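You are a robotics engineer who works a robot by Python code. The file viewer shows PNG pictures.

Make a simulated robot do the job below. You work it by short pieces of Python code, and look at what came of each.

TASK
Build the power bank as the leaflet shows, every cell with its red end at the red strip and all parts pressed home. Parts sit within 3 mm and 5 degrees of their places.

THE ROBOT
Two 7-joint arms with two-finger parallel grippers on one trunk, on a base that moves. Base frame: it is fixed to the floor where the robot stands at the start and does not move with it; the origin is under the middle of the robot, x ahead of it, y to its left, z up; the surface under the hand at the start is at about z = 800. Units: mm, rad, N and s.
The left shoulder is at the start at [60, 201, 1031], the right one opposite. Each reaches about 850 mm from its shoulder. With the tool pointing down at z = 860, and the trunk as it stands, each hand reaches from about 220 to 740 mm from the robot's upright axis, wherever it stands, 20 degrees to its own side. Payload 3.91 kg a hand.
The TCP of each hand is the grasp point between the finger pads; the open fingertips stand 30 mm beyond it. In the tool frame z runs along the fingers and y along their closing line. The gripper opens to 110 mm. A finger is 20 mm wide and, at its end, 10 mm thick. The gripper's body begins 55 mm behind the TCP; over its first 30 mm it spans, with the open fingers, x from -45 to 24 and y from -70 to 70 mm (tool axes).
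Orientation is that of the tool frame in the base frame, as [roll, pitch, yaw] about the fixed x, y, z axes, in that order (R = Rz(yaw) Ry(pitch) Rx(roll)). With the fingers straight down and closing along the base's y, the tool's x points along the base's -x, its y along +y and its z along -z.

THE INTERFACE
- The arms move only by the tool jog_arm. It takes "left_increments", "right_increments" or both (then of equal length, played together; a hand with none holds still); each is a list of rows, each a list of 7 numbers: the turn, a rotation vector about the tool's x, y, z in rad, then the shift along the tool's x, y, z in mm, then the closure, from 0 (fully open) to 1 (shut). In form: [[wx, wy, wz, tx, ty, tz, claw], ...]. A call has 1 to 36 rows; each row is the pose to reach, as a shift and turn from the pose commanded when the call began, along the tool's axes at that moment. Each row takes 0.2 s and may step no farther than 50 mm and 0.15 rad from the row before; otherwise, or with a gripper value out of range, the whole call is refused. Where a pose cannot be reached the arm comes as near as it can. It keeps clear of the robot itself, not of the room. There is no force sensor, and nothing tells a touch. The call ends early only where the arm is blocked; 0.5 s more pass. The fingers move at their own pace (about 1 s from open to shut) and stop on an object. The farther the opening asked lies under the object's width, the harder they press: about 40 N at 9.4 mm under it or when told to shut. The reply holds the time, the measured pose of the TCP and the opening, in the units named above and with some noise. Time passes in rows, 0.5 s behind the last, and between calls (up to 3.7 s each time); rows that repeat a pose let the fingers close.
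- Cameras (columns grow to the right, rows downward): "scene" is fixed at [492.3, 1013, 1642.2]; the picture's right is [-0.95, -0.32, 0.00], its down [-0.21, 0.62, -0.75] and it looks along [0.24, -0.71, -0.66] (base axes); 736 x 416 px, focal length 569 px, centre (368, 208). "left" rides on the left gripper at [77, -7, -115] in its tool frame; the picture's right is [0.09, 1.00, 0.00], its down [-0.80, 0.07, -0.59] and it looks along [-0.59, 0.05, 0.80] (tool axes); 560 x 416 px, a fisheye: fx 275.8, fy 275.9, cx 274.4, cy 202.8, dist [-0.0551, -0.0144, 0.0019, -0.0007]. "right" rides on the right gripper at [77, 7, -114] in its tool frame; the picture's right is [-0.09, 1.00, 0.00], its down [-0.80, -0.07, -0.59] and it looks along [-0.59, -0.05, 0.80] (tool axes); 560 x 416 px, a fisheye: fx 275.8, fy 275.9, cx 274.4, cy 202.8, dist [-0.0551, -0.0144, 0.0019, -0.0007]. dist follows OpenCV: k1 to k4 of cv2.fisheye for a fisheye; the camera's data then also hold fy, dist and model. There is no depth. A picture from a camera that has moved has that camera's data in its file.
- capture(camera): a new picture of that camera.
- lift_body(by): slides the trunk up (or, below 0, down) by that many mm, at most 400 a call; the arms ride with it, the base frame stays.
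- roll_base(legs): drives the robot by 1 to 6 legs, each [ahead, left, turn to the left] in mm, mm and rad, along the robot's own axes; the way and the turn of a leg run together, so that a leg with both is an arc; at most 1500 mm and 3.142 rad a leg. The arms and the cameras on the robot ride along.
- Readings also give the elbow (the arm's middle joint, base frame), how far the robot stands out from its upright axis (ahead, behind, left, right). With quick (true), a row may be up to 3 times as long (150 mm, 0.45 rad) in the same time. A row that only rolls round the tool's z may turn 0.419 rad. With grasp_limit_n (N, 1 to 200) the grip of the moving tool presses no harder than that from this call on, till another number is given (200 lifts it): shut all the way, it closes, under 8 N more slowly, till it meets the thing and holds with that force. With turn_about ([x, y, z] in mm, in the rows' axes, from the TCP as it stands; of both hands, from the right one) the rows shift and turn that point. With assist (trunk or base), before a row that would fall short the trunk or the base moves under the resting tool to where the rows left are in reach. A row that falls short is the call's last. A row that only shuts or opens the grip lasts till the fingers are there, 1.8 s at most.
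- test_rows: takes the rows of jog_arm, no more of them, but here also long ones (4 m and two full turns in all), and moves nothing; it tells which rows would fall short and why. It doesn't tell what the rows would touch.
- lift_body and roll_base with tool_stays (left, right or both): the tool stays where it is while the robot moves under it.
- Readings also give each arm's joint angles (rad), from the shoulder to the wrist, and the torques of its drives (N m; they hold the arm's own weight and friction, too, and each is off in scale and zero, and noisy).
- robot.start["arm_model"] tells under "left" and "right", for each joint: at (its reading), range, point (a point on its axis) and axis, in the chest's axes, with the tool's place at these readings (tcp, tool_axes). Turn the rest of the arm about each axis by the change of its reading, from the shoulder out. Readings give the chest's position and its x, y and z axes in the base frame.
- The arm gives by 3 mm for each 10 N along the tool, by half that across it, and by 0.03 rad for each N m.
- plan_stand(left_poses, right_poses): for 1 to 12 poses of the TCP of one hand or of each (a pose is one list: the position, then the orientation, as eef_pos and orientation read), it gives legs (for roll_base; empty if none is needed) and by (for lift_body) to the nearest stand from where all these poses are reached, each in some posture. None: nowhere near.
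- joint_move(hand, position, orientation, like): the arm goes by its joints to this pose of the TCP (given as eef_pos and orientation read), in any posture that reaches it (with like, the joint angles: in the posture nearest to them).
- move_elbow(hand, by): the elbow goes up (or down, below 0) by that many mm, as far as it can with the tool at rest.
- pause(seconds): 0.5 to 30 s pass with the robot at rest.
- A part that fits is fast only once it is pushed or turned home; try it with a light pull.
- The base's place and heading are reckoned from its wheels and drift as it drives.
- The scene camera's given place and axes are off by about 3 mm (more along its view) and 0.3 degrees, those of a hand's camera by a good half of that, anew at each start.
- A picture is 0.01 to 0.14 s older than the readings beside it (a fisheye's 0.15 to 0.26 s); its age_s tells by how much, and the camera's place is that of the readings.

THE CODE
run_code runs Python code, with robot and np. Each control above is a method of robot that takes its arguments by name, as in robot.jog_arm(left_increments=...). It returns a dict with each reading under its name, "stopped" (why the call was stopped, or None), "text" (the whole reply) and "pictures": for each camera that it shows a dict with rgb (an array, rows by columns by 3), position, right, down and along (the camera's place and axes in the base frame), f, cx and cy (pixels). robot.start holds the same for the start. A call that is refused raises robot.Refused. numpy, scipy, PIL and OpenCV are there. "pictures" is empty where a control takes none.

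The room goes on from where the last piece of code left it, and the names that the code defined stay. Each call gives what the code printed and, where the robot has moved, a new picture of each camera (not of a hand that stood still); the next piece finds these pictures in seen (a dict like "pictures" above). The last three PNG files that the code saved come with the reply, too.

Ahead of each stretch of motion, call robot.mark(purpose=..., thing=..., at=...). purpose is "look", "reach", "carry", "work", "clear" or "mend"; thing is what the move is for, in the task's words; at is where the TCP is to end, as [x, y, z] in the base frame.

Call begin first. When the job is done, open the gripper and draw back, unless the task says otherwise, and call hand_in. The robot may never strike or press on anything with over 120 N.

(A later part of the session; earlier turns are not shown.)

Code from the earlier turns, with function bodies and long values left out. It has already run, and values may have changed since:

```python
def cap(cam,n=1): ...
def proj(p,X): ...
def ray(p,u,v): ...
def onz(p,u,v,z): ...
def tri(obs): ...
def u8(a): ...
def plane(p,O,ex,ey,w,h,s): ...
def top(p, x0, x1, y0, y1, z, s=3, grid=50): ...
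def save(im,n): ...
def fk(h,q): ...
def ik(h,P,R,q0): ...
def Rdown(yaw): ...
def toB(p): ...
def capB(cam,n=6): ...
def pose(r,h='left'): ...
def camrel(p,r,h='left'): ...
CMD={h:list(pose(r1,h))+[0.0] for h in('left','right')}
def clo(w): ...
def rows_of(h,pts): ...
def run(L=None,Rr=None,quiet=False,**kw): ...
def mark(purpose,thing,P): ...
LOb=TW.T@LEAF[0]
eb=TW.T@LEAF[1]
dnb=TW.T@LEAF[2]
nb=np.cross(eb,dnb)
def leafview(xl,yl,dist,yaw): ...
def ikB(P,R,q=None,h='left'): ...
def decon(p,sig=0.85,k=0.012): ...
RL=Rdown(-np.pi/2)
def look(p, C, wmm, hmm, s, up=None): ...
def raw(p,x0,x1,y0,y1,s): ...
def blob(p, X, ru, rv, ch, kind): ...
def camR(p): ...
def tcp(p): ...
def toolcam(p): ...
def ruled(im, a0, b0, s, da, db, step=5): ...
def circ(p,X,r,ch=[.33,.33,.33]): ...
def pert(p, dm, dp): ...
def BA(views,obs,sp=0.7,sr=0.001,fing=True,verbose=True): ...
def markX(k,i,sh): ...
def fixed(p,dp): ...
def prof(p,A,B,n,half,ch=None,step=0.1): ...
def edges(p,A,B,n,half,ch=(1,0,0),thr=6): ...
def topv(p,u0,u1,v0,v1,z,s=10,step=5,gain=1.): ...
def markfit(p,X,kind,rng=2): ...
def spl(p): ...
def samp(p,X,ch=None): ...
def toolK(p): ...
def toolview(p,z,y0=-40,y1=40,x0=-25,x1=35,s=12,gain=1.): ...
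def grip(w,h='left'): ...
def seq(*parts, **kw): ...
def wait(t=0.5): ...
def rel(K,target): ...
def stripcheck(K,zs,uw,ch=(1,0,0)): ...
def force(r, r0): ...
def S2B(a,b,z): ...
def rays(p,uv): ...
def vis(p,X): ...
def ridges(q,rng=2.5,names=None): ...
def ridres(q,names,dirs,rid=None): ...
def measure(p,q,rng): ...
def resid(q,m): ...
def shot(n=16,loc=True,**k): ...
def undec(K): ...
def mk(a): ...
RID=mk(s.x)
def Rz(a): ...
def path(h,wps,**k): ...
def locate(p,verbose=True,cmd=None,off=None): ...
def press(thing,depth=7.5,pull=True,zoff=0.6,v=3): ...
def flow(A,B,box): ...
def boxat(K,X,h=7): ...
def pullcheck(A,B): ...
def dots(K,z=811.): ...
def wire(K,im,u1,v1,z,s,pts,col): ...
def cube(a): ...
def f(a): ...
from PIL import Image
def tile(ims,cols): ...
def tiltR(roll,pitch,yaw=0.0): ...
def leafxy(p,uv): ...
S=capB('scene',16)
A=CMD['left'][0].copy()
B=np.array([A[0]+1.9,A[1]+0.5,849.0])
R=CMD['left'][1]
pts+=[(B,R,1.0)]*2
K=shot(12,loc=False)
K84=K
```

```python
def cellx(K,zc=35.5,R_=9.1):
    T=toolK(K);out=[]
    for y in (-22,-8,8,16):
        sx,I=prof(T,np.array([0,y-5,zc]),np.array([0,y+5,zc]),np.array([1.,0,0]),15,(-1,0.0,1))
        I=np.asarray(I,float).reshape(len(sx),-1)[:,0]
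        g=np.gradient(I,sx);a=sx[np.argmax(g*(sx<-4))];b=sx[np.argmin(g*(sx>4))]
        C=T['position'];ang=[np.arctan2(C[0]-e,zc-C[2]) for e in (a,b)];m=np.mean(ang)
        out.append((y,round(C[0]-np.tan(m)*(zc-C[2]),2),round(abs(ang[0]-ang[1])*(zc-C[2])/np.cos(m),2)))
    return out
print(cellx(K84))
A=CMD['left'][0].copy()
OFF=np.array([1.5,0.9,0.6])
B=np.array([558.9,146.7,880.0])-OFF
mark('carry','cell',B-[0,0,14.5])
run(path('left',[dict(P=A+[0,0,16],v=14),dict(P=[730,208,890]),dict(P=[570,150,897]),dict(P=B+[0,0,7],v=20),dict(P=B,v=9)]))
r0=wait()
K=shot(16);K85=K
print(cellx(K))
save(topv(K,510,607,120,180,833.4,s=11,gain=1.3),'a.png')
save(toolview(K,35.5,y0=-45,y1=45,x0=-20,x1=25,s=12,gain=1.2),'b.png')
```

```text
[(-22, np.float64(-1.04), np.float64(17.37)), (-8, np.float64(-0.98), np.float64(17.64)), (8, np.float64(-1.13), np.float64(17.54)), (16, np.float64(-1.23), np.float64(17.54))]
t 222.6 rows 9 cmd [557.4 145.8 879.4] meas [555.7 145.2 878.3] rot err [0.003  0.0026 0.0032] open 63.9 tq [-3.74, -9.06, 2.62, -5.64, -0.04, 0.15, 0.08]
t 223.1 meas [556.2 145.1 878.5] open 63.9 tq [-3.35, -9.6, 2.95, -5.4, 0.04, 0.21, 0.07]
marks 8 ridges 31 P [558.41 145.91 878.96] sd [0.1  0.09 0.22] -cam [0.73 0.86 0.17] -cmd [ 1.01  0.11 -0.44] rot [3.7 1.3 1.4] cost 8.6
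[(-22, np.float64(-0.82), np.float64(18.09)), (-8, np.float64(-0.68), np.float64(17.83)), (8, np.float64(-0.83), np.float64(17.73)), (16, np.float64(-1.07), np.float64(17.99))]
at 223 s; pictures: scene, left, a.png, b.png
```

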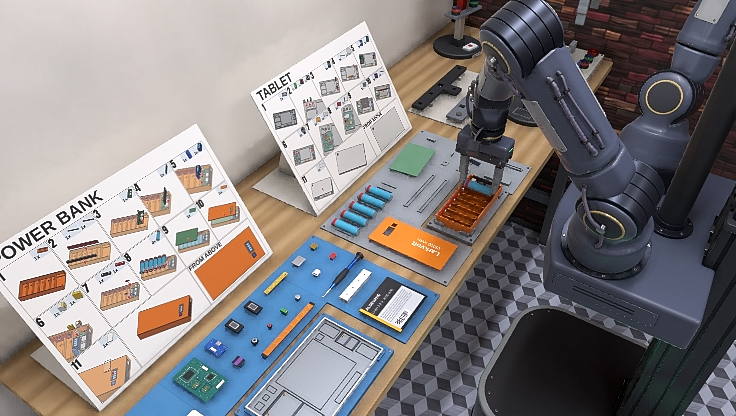

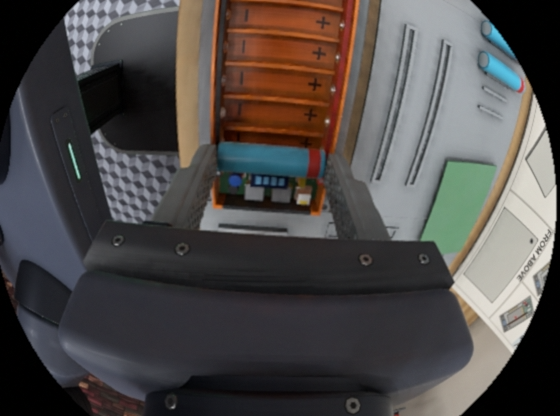

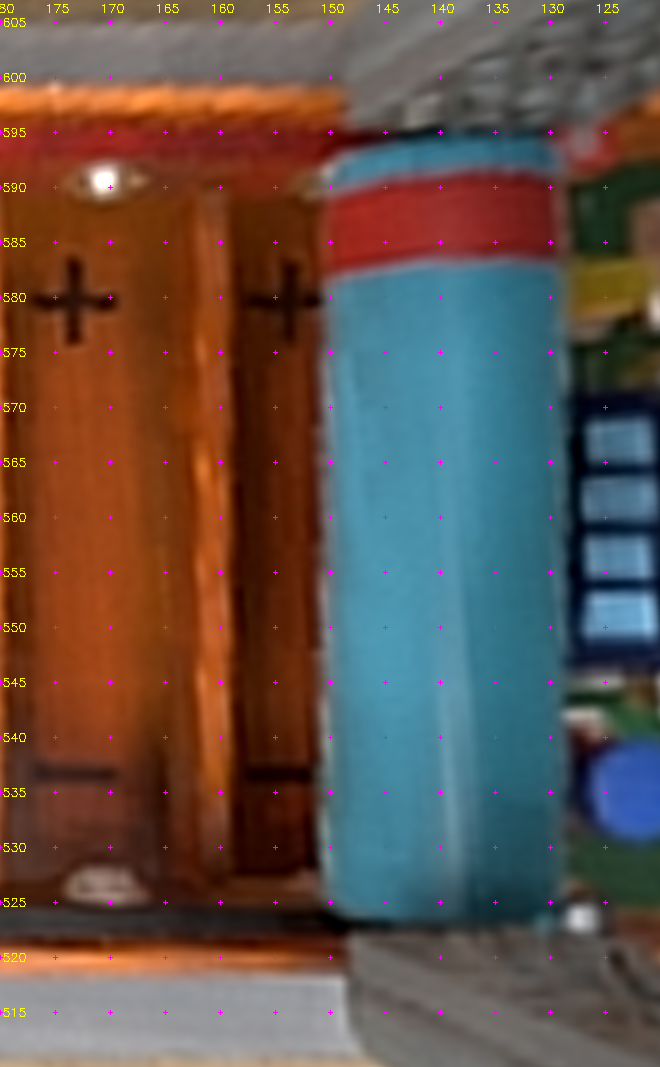

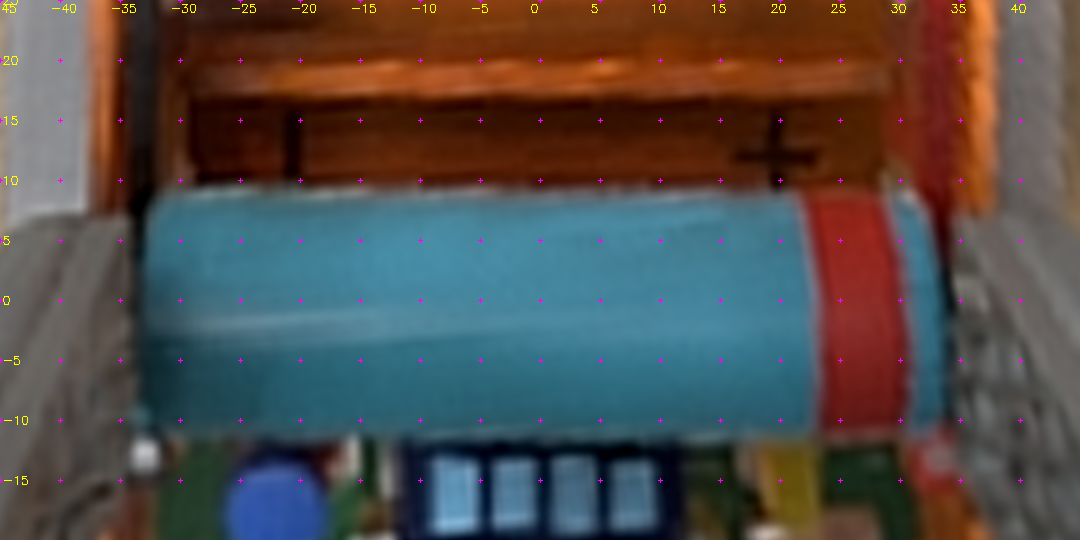

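```python
B=rel(K,[559.15,146.65,865.5]);B[2]=865.2
A=CMD['left'][0].copy()
seq([dict(P=[B[0],B[1],877.5],v=1.5),dict(P=B,v=4)],quiet=True)
r=wait();print('F',force(r,r0))
K=shot(16);K86=K
print(cellx(K))
save(topv(K,510,607,120,180,833.4,s=11,gain=1.3),'a.png')
```

```text
t 225.2 meas [557.2 146.7 867.1] open 63.9 tq [-3.36, -9.76, 2.77, -5.52, -0.08, 0.16, 0.07]
F [-0.8 -0.1  0.5]
marks 8 ridges 30 P [559.5  147.68 865.79] sd [0.08 0.07 0.19] -cam [1.05 0.29 0.16] -cmd [1.35 1.14 0.59] rot [3.1 2.1 0.8] cost 6.2
[(-22, np.float64(-0.4), np.float64(18.64)), (-8, np.float64(-0.39), np.float64(18.99)), (8, np.float64(-0.86), np.float64(18.35)), (16, np.float64(-1.17), np.float64(17.98))]
at 225 s; pictures: scene, left, a.png
```

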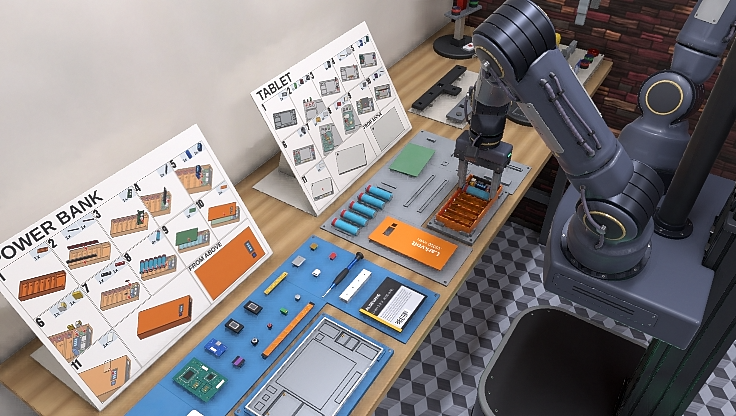

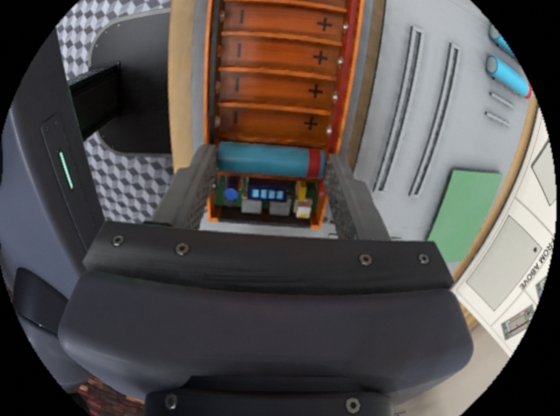

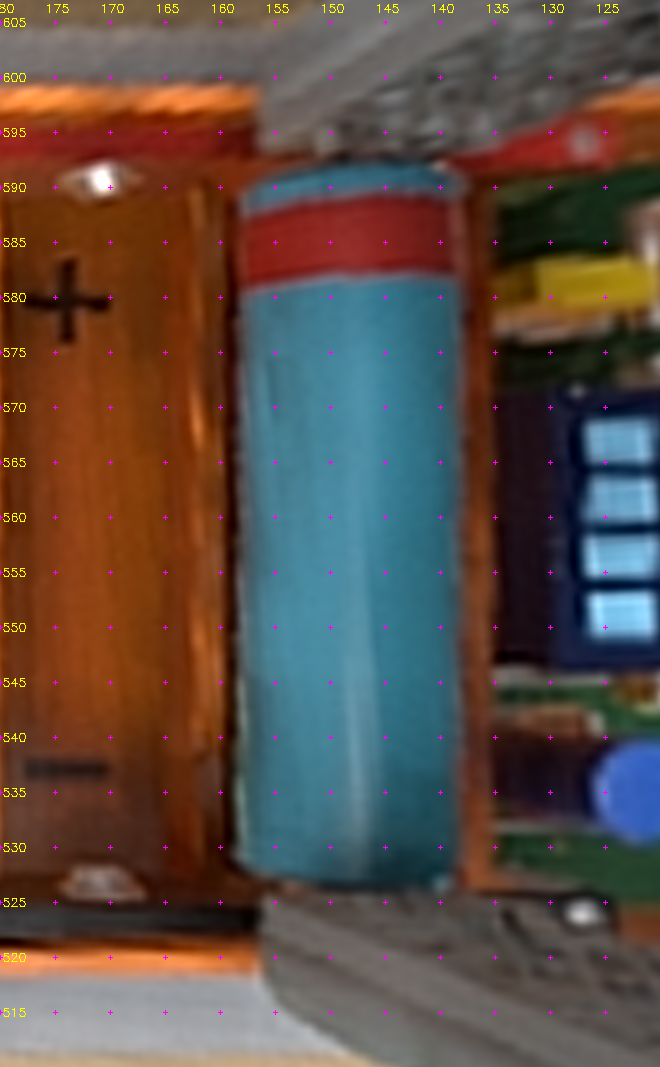

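```python
A=CMD['left'][0].copy();R=CMD['left'][1]
B=A+[-0.1,-0.9,0]
run([(B,R,1.0),(B,R,1.0),(B,R,clo(68)),(B,R,clo(68))],quiet=True)
r=wait();print('F',force(r,r0))
K=shot(16);K87=K
save(topv(K,510,607,120,180,824.4,s=11,gain=1.3),'a.png')
```

```text
t 226.5 meas [556.8 146.1 866.3] open 67.9 tq [-3.44, -9.71, 2.89, -4.9, 0.04, 0.2, 0.08]
F [0.2 0.1 0.6]
marks 8 ridges 33 P [559.83 147.1  865.61] sd [0.08 0.07 0.17] -cam [ 0.25  0.89 -1.25] -cmd [1.79 1.46 0.41] rot [2.8 2.4 0.8] cost 7.5
at 227 s; pictures: scene, left, a.png
```

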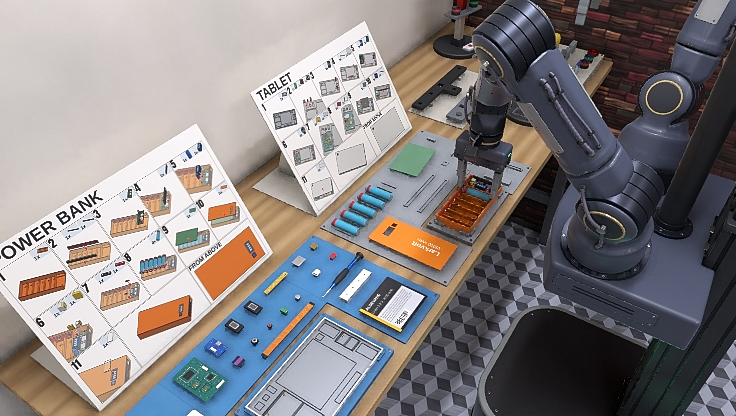

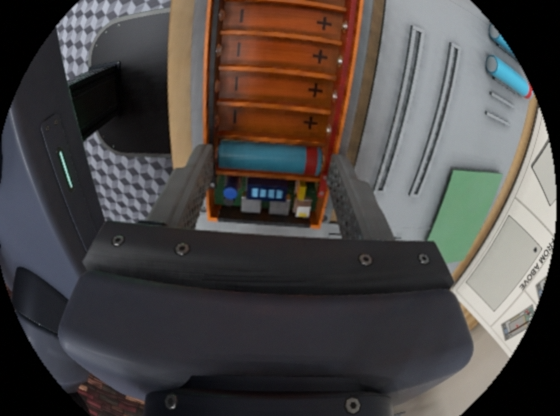

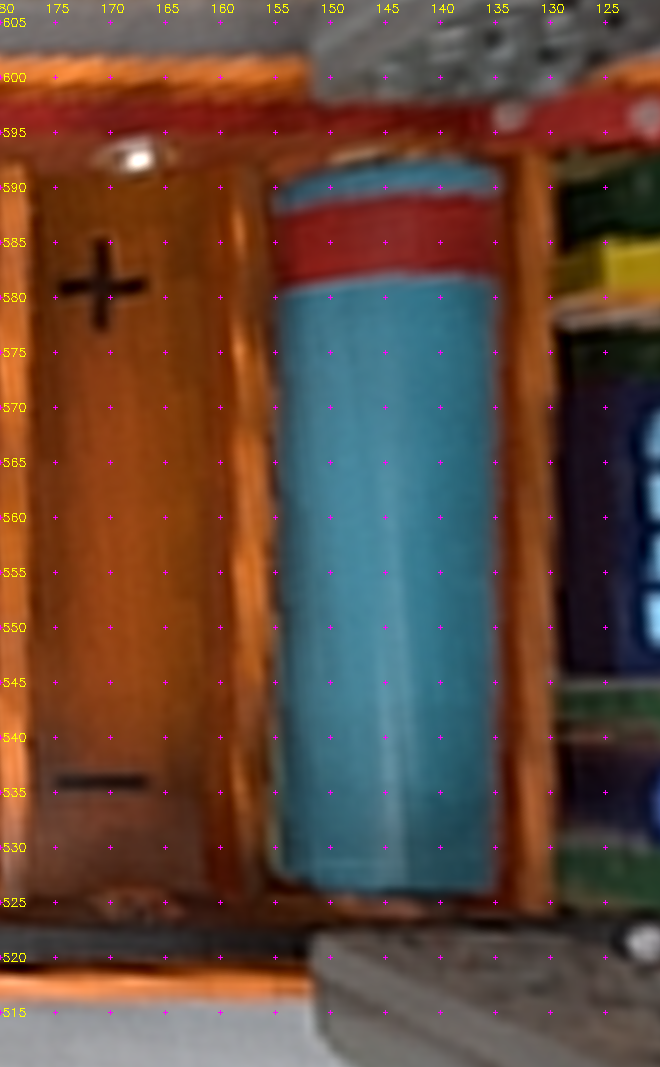

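```python
def presscell(vc,depth=850.8,opening=40):
    A=CMD['left'][0].copy();R=CMD['left'][1]
    up=np.array([A[0]-0.4,vc,866.6]);B=np.array([up[0],up[1],depth])
    mark('work','cell',[up[0],up[1],863])
    pts=[((A+up)/2,R,CMD['left'][2]),(up,R,clo(opening)),(up,R,clo(opening)),(up,R,clo(opening))]
    keep=list(CMD['left']);CMD['left']=list(pts[-1])
    pts+=path('left',[dict(P=B,v=4)]);CMD['left']=keep
    run(pts,quiet=True);r=wait();print('F',force(r,r0))
presscell(CMD['left'][0][1]-0.8)
K=shot(16);K88=K
save(topv(K,510,607,120,180,824.4,s=11,gain=1.3),'a.png')
```

```text
t 230.2 meas [555.7 145.1 861.9] open 40.1 tq [-2.12, -1.25, 0.73, -1.95, 0.19, -1.32, 0.08]
F [-1.6  7.1 31.4]
marks 8 ridges 28 P [558.21 146.2  861.49] sd [0.09 0.07 0.18] -cam [ 0.36  1.09 -0.03] -cmd [ 0.57  1.37 10.69] rot [ 3.6 -0.4  2.9] cost 6.1
at 230 s; pictures: scene, left, a.png
```

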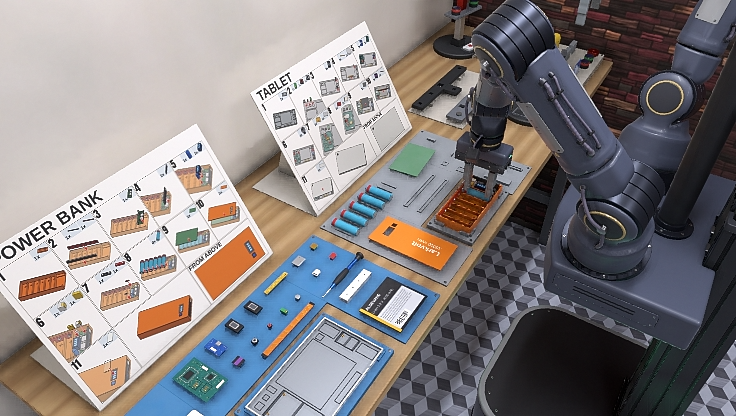

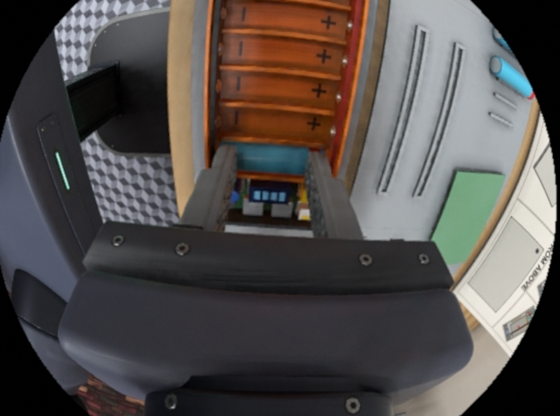

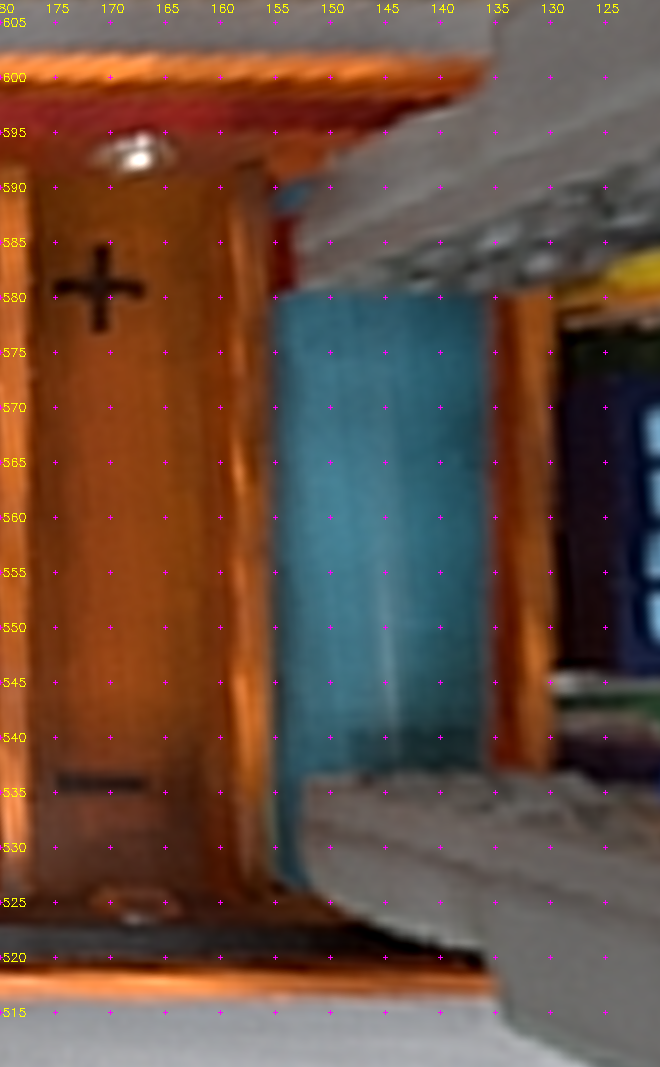

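```python
def fetchcell(vc,uc=752.2):
    A=CMD['left'][0].copy()
    B=np.array([uc,vc,849.0]);mark('reach','cell',B)
    d=B-A;d[2]=0;d/=np.linalg.norm(d)
    pts=path('left',[dict(P=[A[0],A[1],874],v=16),dict(P=[*(A+30*d)[:2],882],c=clo(72)),dict(P=[*(B-14*d)[:2],876]),dict(P=B+[0,0,10],v=22),dict(P=B,v=8)])
    run(pts,quiet=True)
    K=shot(6,loc=False);return K
K=fetchcell(249.4)
print(cellx(K))
save(toolview(K,35.5,y0=-45,y1=45,x0=-20,x1=25,s=12,gain=1.2),'a.png')
```

```text
[(-22, np.float64(0.16), np.float64(17.6)), (-8, np.float64(0.12), np.float64(17.69)), (8, np.float64(0.16), np.float64(17.6)), (16, np.float64(0.11), np.float64(17.51))]
at 233 s; pictures: scene, left, a.png
```

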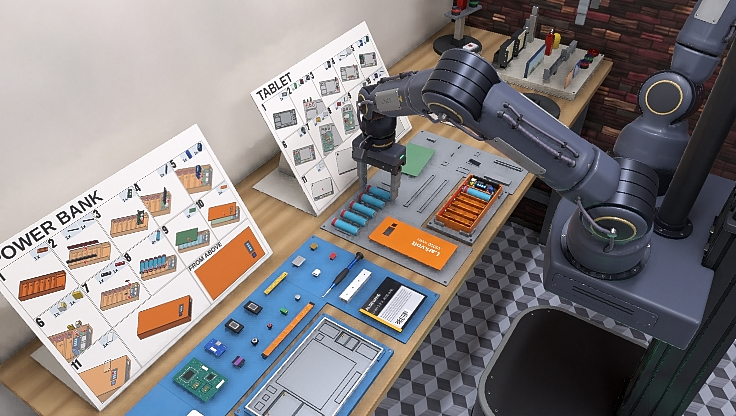

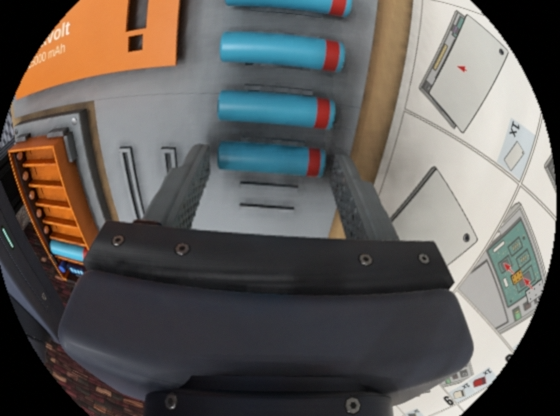

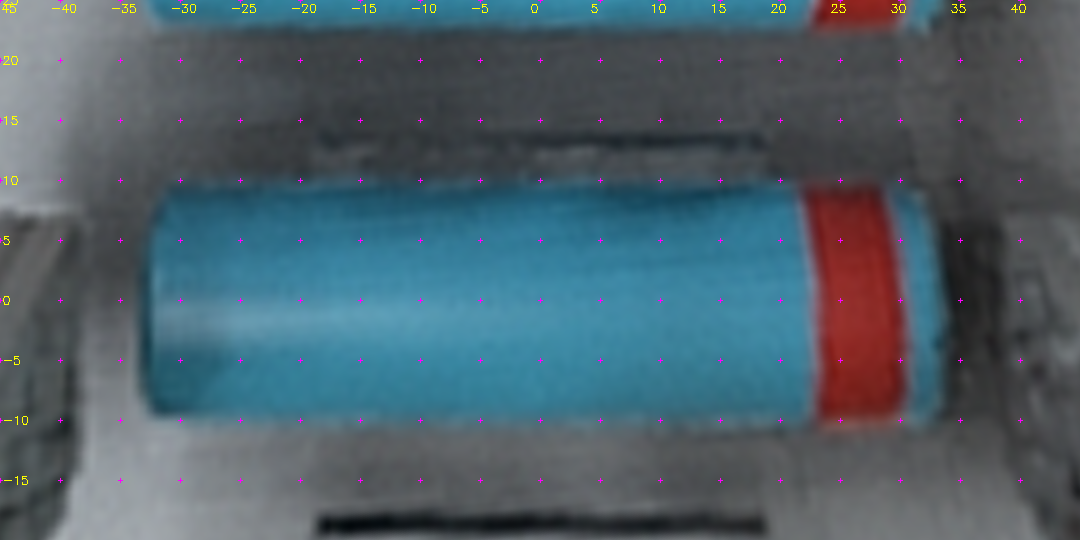

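```python
BAY=[200.67+(i-2.5)*21.95 for i in range(6)]
def carrycell(i,xc,off=(1.3,1.0,0.5)):
    global r0,OFF
    A=CMD['left'][0].copy();R=CMD['left'][1]
    r=run([(A,R,1.0)]*2,quiet=True,grasp_limit_n=25);print('opening',r['left_opening'])
    if not 62<r['left_opening']<66: return None
    OFF=np.array(off)
    B=np.array([559.05,BAY[i]-xc,866.0])-OFF;mark('carry','cell',B)
    d=B-A;d[2]=0;d/=np.linalg.norm(d)
    run(path('left',[dict(P=A+[0,0,18],v=14),dict(P=[*(A+22*d)[:2],892]),dict(P=[*(B-10*d)[:2],897]),dict(P=B+[0,0,20],v=20),dict(P=B,v=7)]),quiet=True)
    r0=wait();K=shot(16);print(cellx(K));return K
K=carrycell(1,0.25);K89=K
save(topv(K,510,607,130,200,830,s=11,gain=1.3),'a.png')
```

```text
opening 63.9
t 236.9 meas [556.7 167.  867.5] open 63.9 tq [-3.31, -9.45, 2.84, -5.0, 0.03, 0.19, 0.07]
marks 8 ridges 34 P [559.05 167.56 866.28] sd [0.08 0.07 0.16] -cam [-0.04  0.43 -0.74] -cmd [1.3  1.07 0.78] rot [-0.3  0.9  1.7] cost 5.5
[(-22, np.float64(-0.93), np.float64(17.55)), (-8, np.float64(-1.13), np.float64(17.54)), (8, np.float64(-1.29), np.float64(17.27)), (16, np.float64(0.82), np.float64(20.92))]
at 237 s; pictures: scene, left, a.png
```

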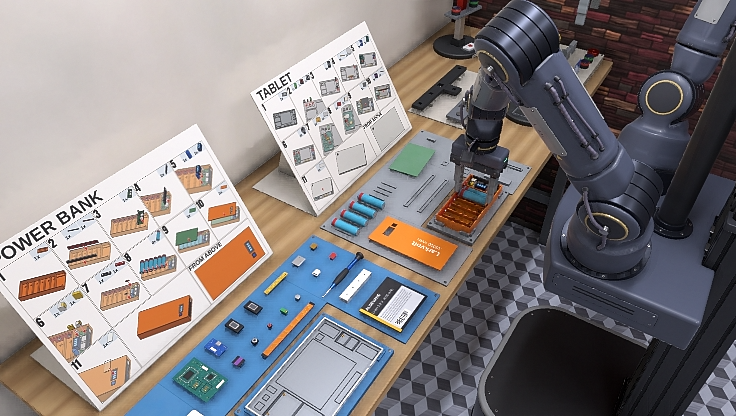

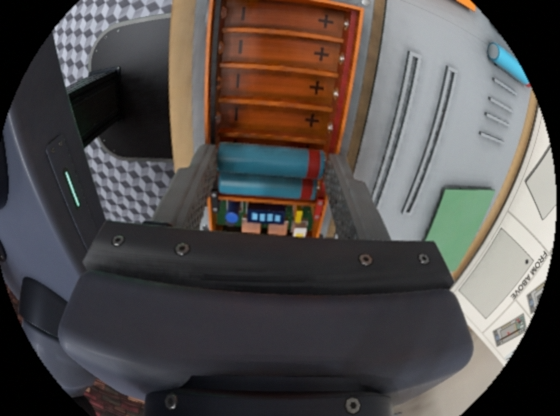

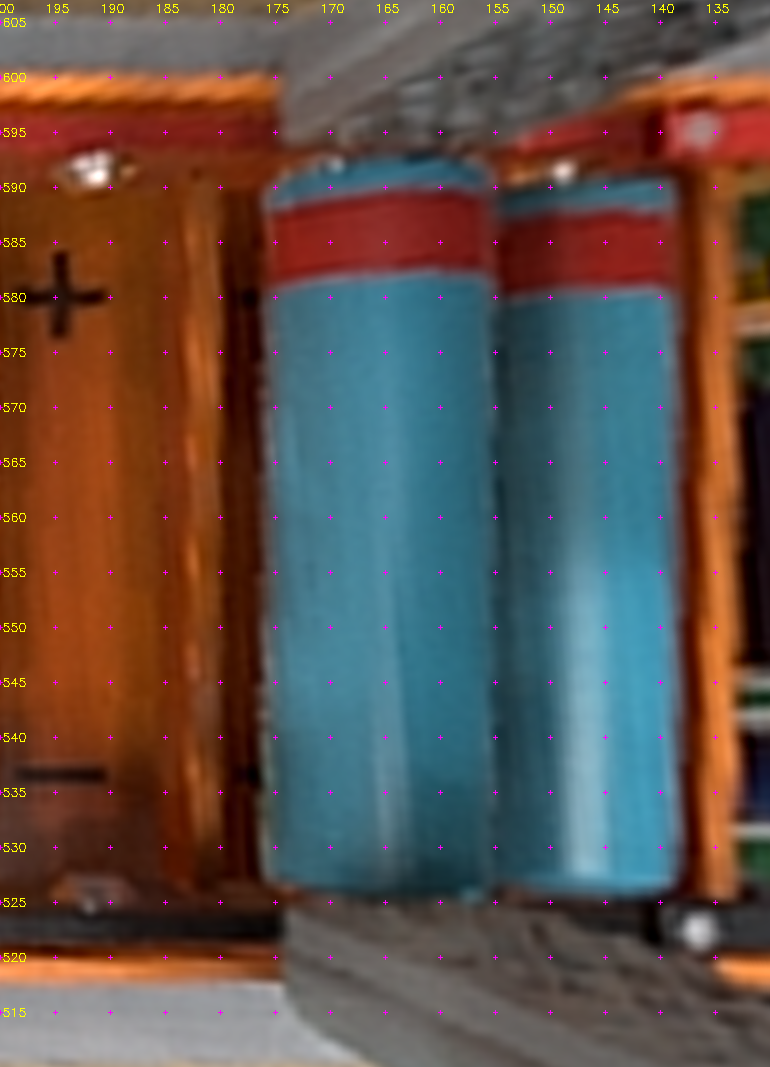

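```python
def dropcell(du,dv,dz=-0.5):
    A=CMD['left'][0].copy();R=CMD['left'][1]
    B=A+[du,dv,dz]
    run([(B,R,1.0),(B,R,1.0),(B,R,clo(68)),(B,R,clo(68))],quiet=True)
dropcell(0,1.3)
K=shot(10);K90=K
save(topv(K,510,607,130,200,824.4,s=9,gain=1.3),'a.png')
```

```text
marks 8 ridges 36 P [558.6  169.15 865.75] sd [0.08 0.07 0.16] -cam [0.23 0.47 0.16] -cmd [0.85 1.35 0.75] rot [2.2 3.8 1.6] cost 10.1
at 238 s; pictures: scene, left, a.png
```

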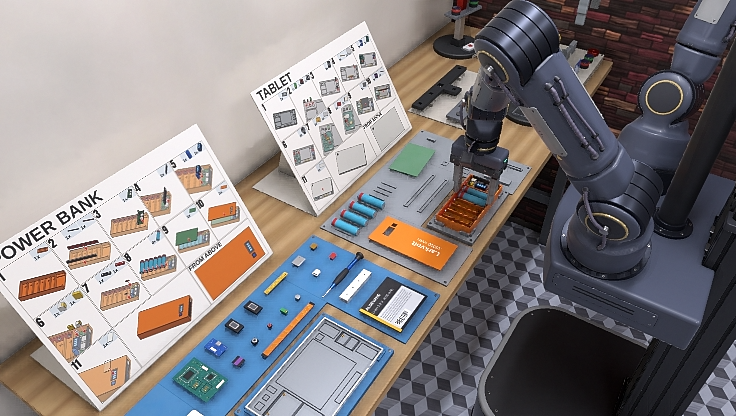

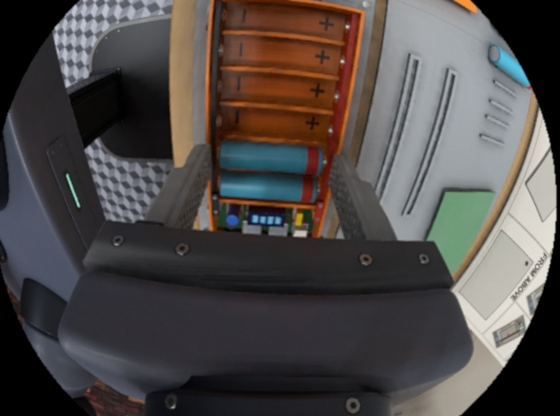

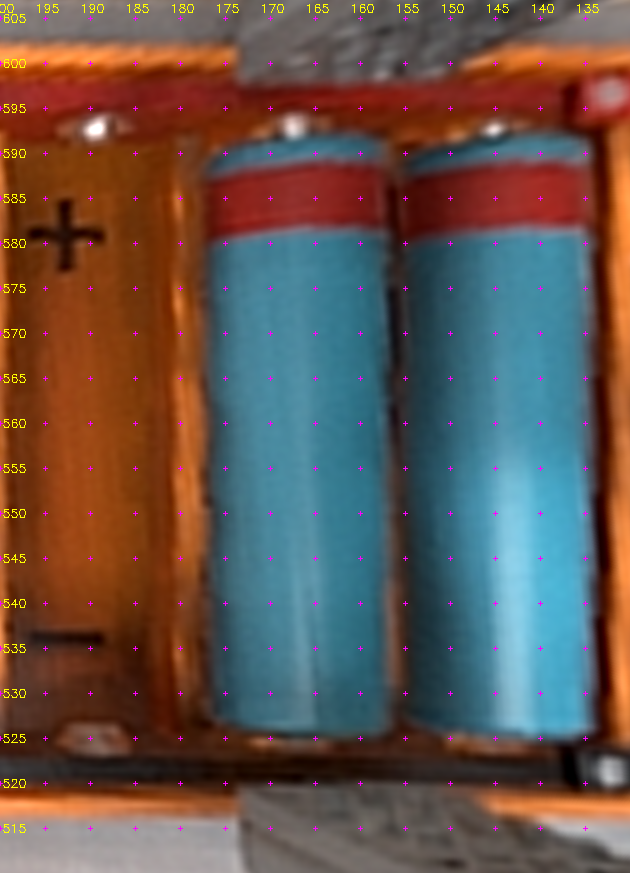

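```python
def presscell(vc,depth=850.8,opening=40):
    A=CMD['left'][0].copy();R=CMD['left'][1]
    up=np.array([A[0],vc,866.6]);B=np.array([up[0],up[1],depth])
    mark('work','cell',[up[0],up[1],863])
    pts=[(up,R,clo(opening))]*3
    keep=list(CMD['left']);CMD['left']=list(pts[-1])
    pts+=path('left',[dict(P=B,v=4.5)]);CMD['left']=keep
    r=run(pts+[pts[-1]],quiet=True);print('F',force(r,r0))
presscell(BAY[1]-1.2)
K=shot(10);K91=K
save(topv(K,510,607,130,200,824.4,s=9,gain=1.3),'a.png')
if 860<K['P'][2]<863:
    K=fetchcell(282.2);print(cellx(K))
    save(toolview(K,35.5,y0=-45,y1=45,x0=-20,x1=25,s=10,gain=1.2),'b.png')
```

```text
F [-1.   5.9 26.9]
marks 8 ridges 32 P [558.34 168.34 861.49] sd [0.08 0.07 0.16] -cam [ 0.8   1.34 -0.01] -cmd [ 0.59  1.8  10.69] rot [ 2.9 -2.4  1.8] cost 6.0
[(-22, np.float64(0.42), np.float64(17.7)), (-8, np.float64(0.47), np.float64(17.8)), (8, np.float64(0.52), np.float64(17.89)), (16, np.float64(0.52), np.float64(17.71))]
at 243 s; pictures: scene, left, a.png, b.png
```

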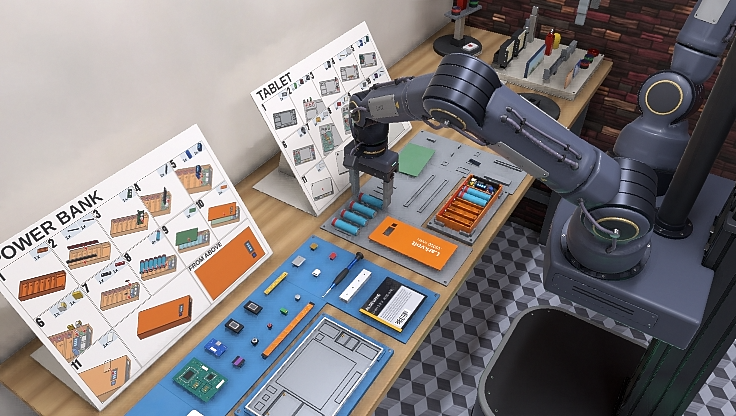

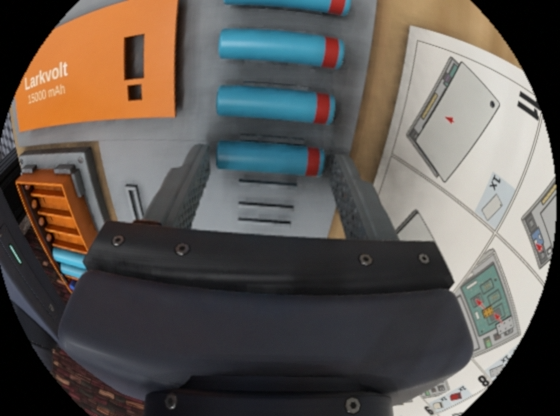

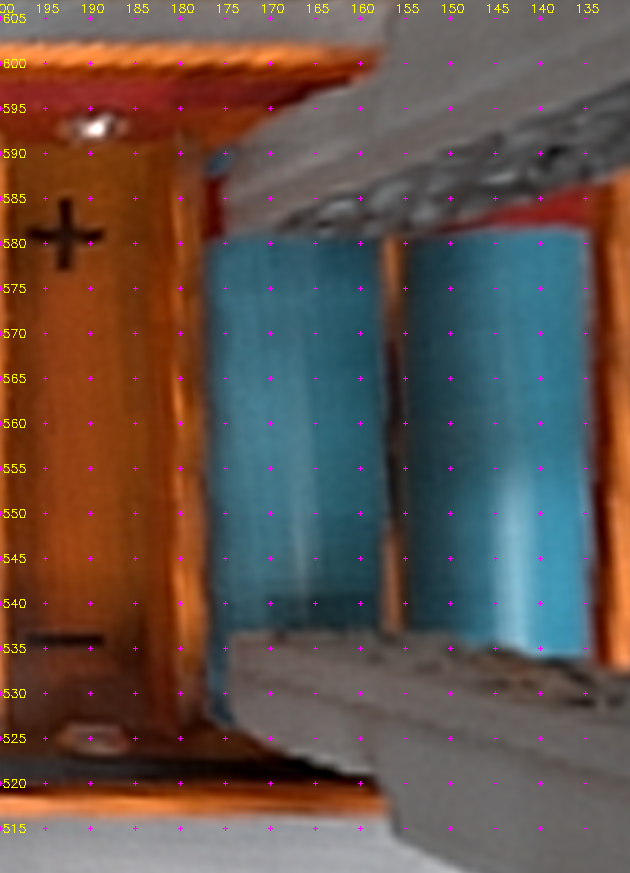

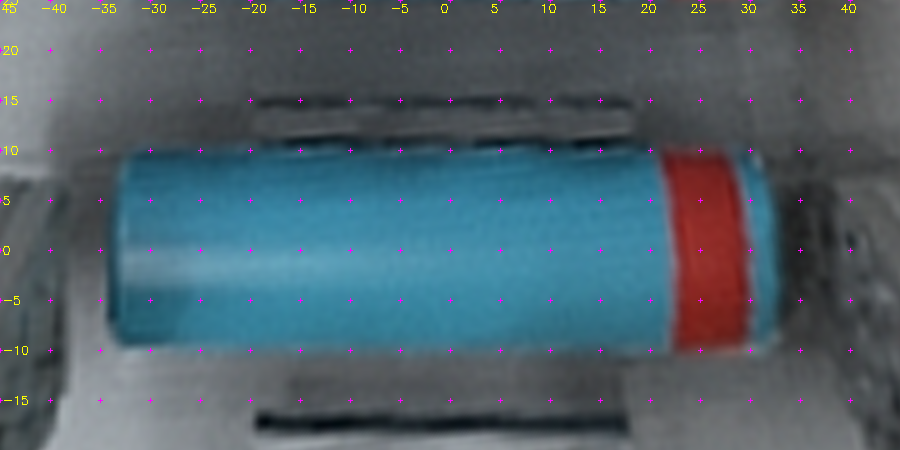

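```python
def carrycell(i,off=(1.2,1.2,0.6),dv=0):
    global r0,OFF
    A=CMD['left'][0].copy();R=CMD['left'][1]
    r=run([(A,R,1.0)]*2,quiet=True,grasp_limit_n=25);print('opening',r['left_opening'])
    if not 62<r['left_opening']<66: return None
    cx=cellx(shot(6,loc=False));xc=float(np.median([c[1] for c in cx]))+0.15;print('xc',xc)
    OFF=np.array(off)
    B=np.array([559.05,BAY[i]-xc+dv,865.8])-OFF;mark('carry','cell',B)
    d=B-A;d[2]=0;d/=np.linalg.norm(d)
    run(path('left',[dict(P=A+[0,0,18],v=14),dict(P=[*(A+22*d)[:2],892]),dict(P=[*(B-10*d)[:2],897]),dict(P=B+[0,0,20],v=20),dict(P=B,v=7)]),quiet=True)
    r0=wait();K=shot(16);print(cellx(K),'cell v',K['P'][1]+xc,'bay',BAY[i]);return K
K=carrycell(2);K92=K
save(topv(K,510,607,150,220,830.3,s=9,gain=1.3),'a.png')
```

```text
opening 63.8
xc 0.57
t 247.1 meas [556.7 187.9 865. ] open 63.8 tq [-3.19, -9.29, 2.81, -5.05, 0.05, 0.23, 0.05]
marks 6 ridges 30 P [558.9  188.64 864.88] sd [0.08 0.07 0.18] -cam [1.72 0.61 0.55] -cmd [ 1.05  0.71 -0.32] rot [-3.2  1.6  2. ] cost 4.2
[(-22, np.float64(0.68), np.float64(18.16)), (-8, np.float64(0.21), np.float64(17.52)), (8, np.float64(0.0), np.float64(17.15)), (16, np.float64(-0.15), np.float64(17.06))] cell v 189.20518873003283 bay 189.695
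at 247 s; pictures: scene, left, a.png
```

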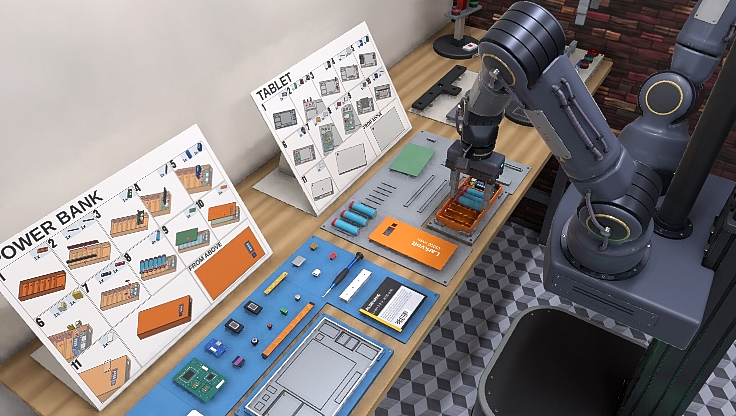

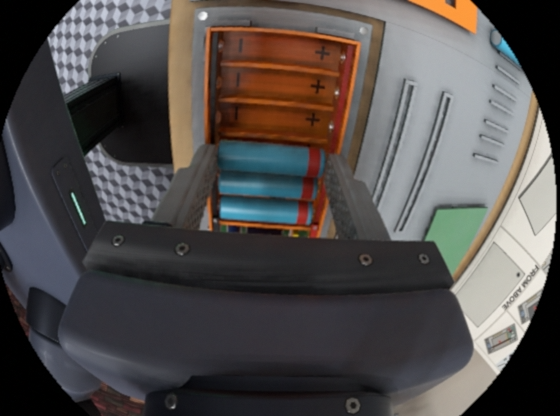

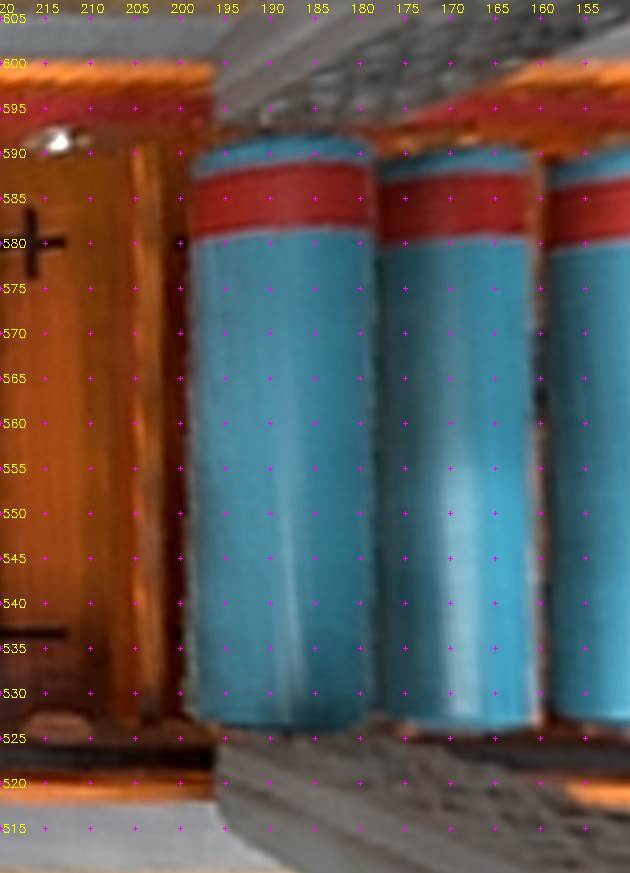

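```python
def dropcell(du,dv,dz=0.0):
    A=CMD['left'][0].copy();R=CMD['left'][1]
    B=A+[du,dv,dz]
    pre=[(B,R,1.0)]*2 if np.hypot(du,dv)>0.7 else []
    run(pre+[(B,R,clo(68)),(B,R,clo(68))],quiet=True)
def seated(K,i):
    # centre of the cell in bay i, as seen if its axis is at z 824.4
    out=[]
    for u in (540,555,570):
        C=K['position'];vc=BAY[i]
        sx,I=prof(K,np.array([u-5,vc,824.4]),np.array([u+5,vc,824.4]),np.array([0,1.,0]),13,(-1,0.0,1))
        I=np.asarray(I,float).reshape(len(sx),-1)[:,0];g=np.gradient(I,sx);b=sx[np.argmin(g*(sx>5))]+vc
        a=np.arctan2(C[1]-b,C[2]-824.4);out.append(round(b-9.0/np.cos(a)-vc,2))
    return out
dropcell(0,0.5)
K=shot(10);K93=K;s_=seated(K,2);print(s_)
save(topv(K,510,607,150,220,824.4,s=9,gain=1.3),'a.png')
if np.max(np.abs(s_))<1.5:
    presscell(BAY[2]-1.2)
    K=shot(10);print(seated(K,2))
    if 860<K['P'][2]<863:
        K=fetchcell(316.1,751.7);print(cellx(K))
        save(toolview(K,35.5,y0=-45,y1=45,x0=-20,x1=25,s=10,gain=1.2),'b.png')
```

```text
marks 6 ridges 31 P [559.21 189.07 865.36] sd [0.08 0.07 0.19] -cam [1.19 0.73 0.03] -cmd [1.36 0.64 0.16] rot [-1.9  3.   1. ] cost 5.5
[np.float64(0.01), np.float64(0.01), np.float64(0.01)]
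F [-0.2  4.9 30.5]
marks 6 ridges 24 P [558.34 189.42 861.48] sd [0.08 0.07 0.22] -cam [0.69 0.84 0.31] -cmd [ 0.49  0.93 10.68] rot [ 3.1 -1.1  1. ] cost 4.4
[np.float64(0.08), np.float64(-0.02), np.float64(-0.12)]
[(-22, np.float64(1.46), np.float64(17.49)), (-8, np.float64(1.51), np.float64(17.76)), (8, np.float64(1.46), np.float64(17.66)), (16, np.float64(1.46), np.float64(17.66))]
at 252 s; pictures: scene, left, a.png, b.png
```

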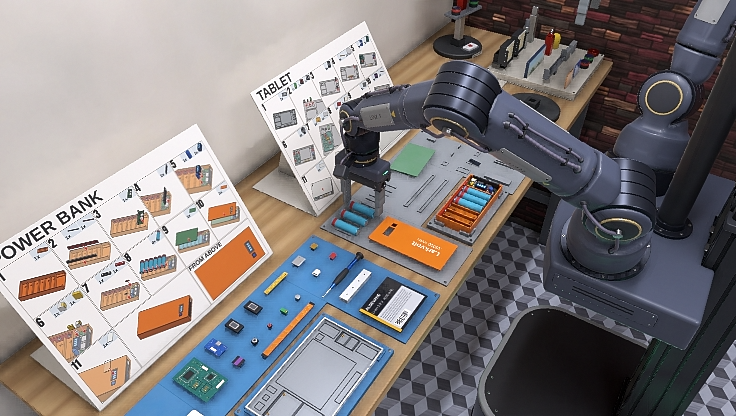

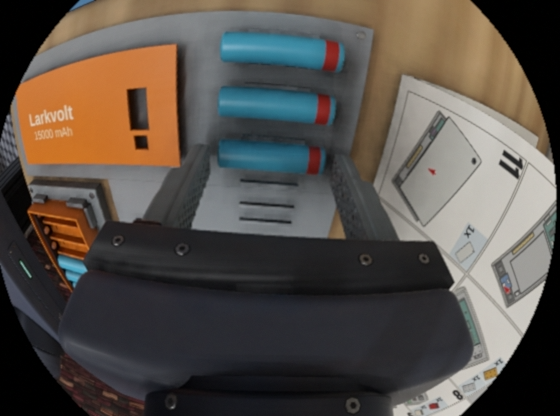

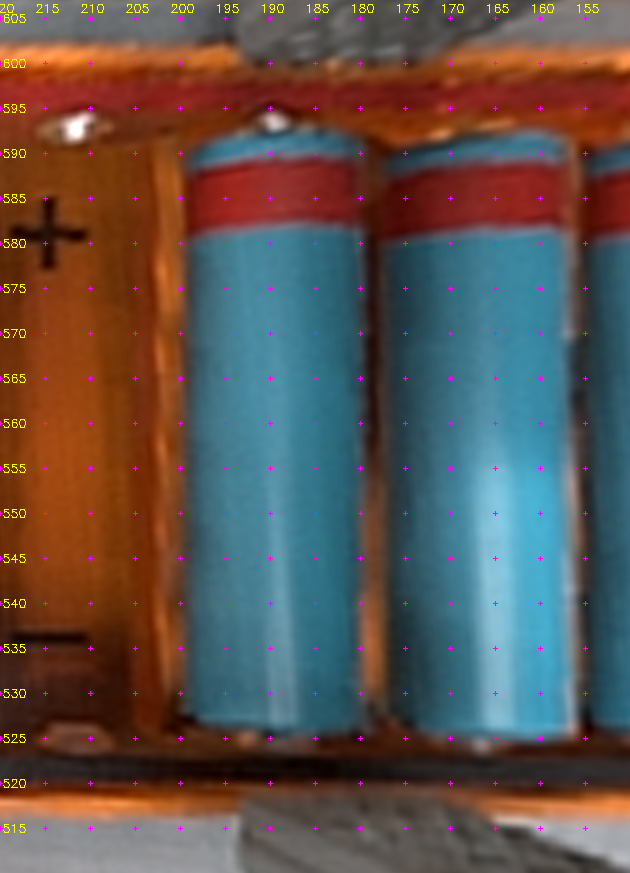

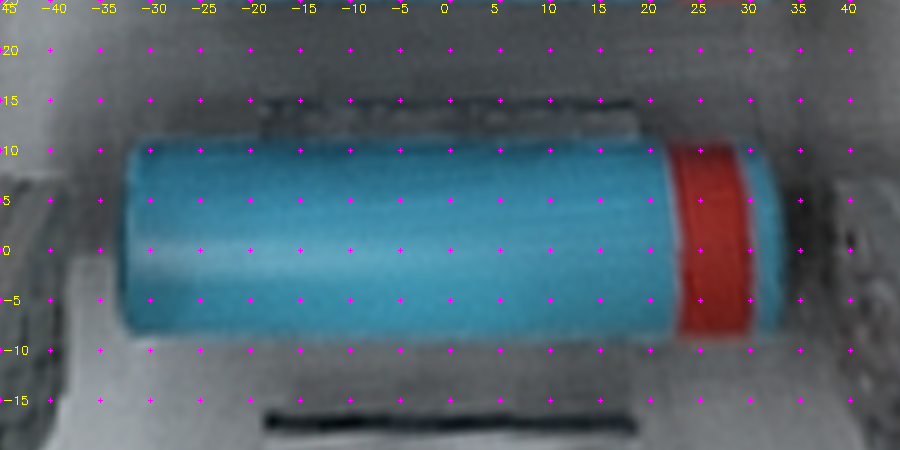

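```python
K=carrycell(3,off=(1.2,0.9,0.3));K94=K
save(topv(K,510,607,172,242,830.3,s=9,gain=1.3),'a.png')
```

```text
opening 64.5
xc 0.745
t 256.8 meas [557.9 210.4 866.7] open 64.5 tq [-3.15, -8.97, 2.67, -5.03, 0.04, 0.2, 0.07]
marks 3 ridges 21 P [558.72 210.81 866.89] sd [0.1  0.1  0.31] -cam [ 0.91 -0.24  0.05] -cmd [0.87 0.81 1.39] rot [4.1 4.7 0.9] cost 3.8
[(-22, np.float64(0.97), np.float64(17.82)), (-8, np.float64(0.62), np.float64(17.89)), (8, np.float64(0.62), np.float64(17.71)), (16, np.float64(0.41), np.float64(17.35))] cell v 211.55022289925458 bay 211.64499999999998
at 257 s; pictures: scene, left, a.png
```

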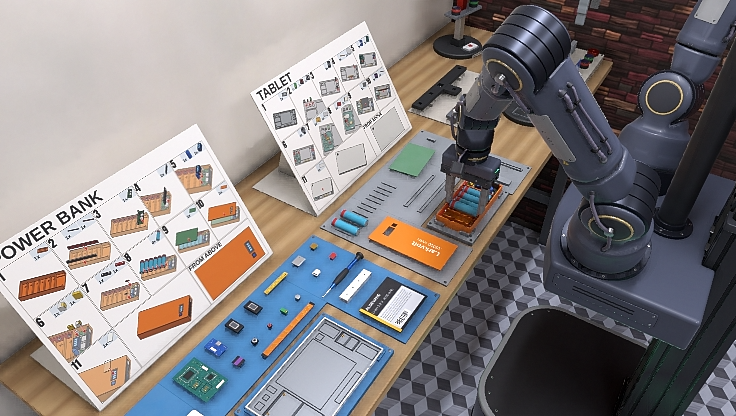

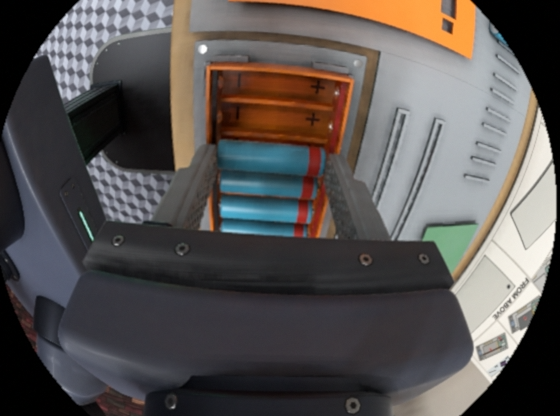

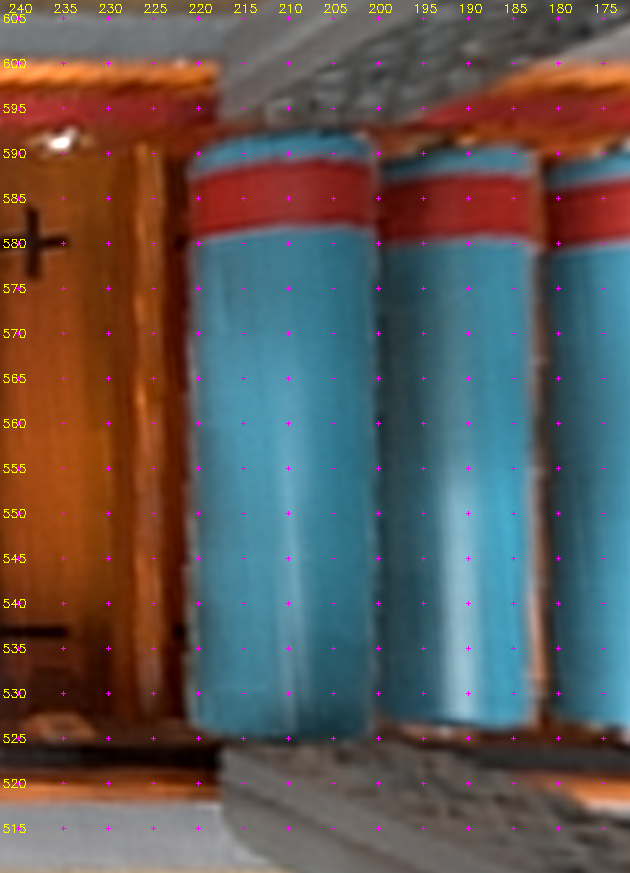

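```python
dropcell(0,0,-0.5)
K=shot(10);K95=K;s_=seated(K,3);print(s_)
save(topv(K,510,607,172,242,824.4,s=9,gain=1.3),'a.png')
if np.max(np.abs(s_))<1.5:
    presscell(BAY[3]-1.1)
    K=shot(10);print(seated(K,3))
    if 860<K['P'][2]<863:
        K=fetchcell(350.4,751.9);print(cellx(K))
        save(toolview(K,35.5,y0=-45,y1=45,x0=-20,x1=25,s=10,gain=1.2),'b.png')
```

```text
marks 3 ridges 24 P [558.21 210.95 866.61] sd [0.1 0.1 0.3] -cam [-0.18  0.72  0.96] -cmd [0.36 0.95 1.61] rot [-2.1  0.9  2.4] cost 9.3
[np.float64(0.02), np.float64(0.02), np.float64(0.02)]
F [-1.8  2.  27.5]
marks 3 ridges 20 P [558.41 210.8  861.3 ] sd [0.1  0.1  0.31] -cam [ 0.33  0.17 -0.8 ] -cmd [ 0.56  0.25 10.5 ] rot [ 2.7 -1.6  2.1] cost 4.9
[np.float64(-0.11), np.float64(-0.11), np.float64(-0.11)]
[(-22, np.float64(0.36), np.float64(17.44)), (-8, np.float64(0.42), np.float64(17.7)), (8, np.float64(0.36), np.float64(17.61)), (16, np.float64(0.21), np.float64(17.34))]
at 262 s; pictures: scene, left, a.png, b.png
```

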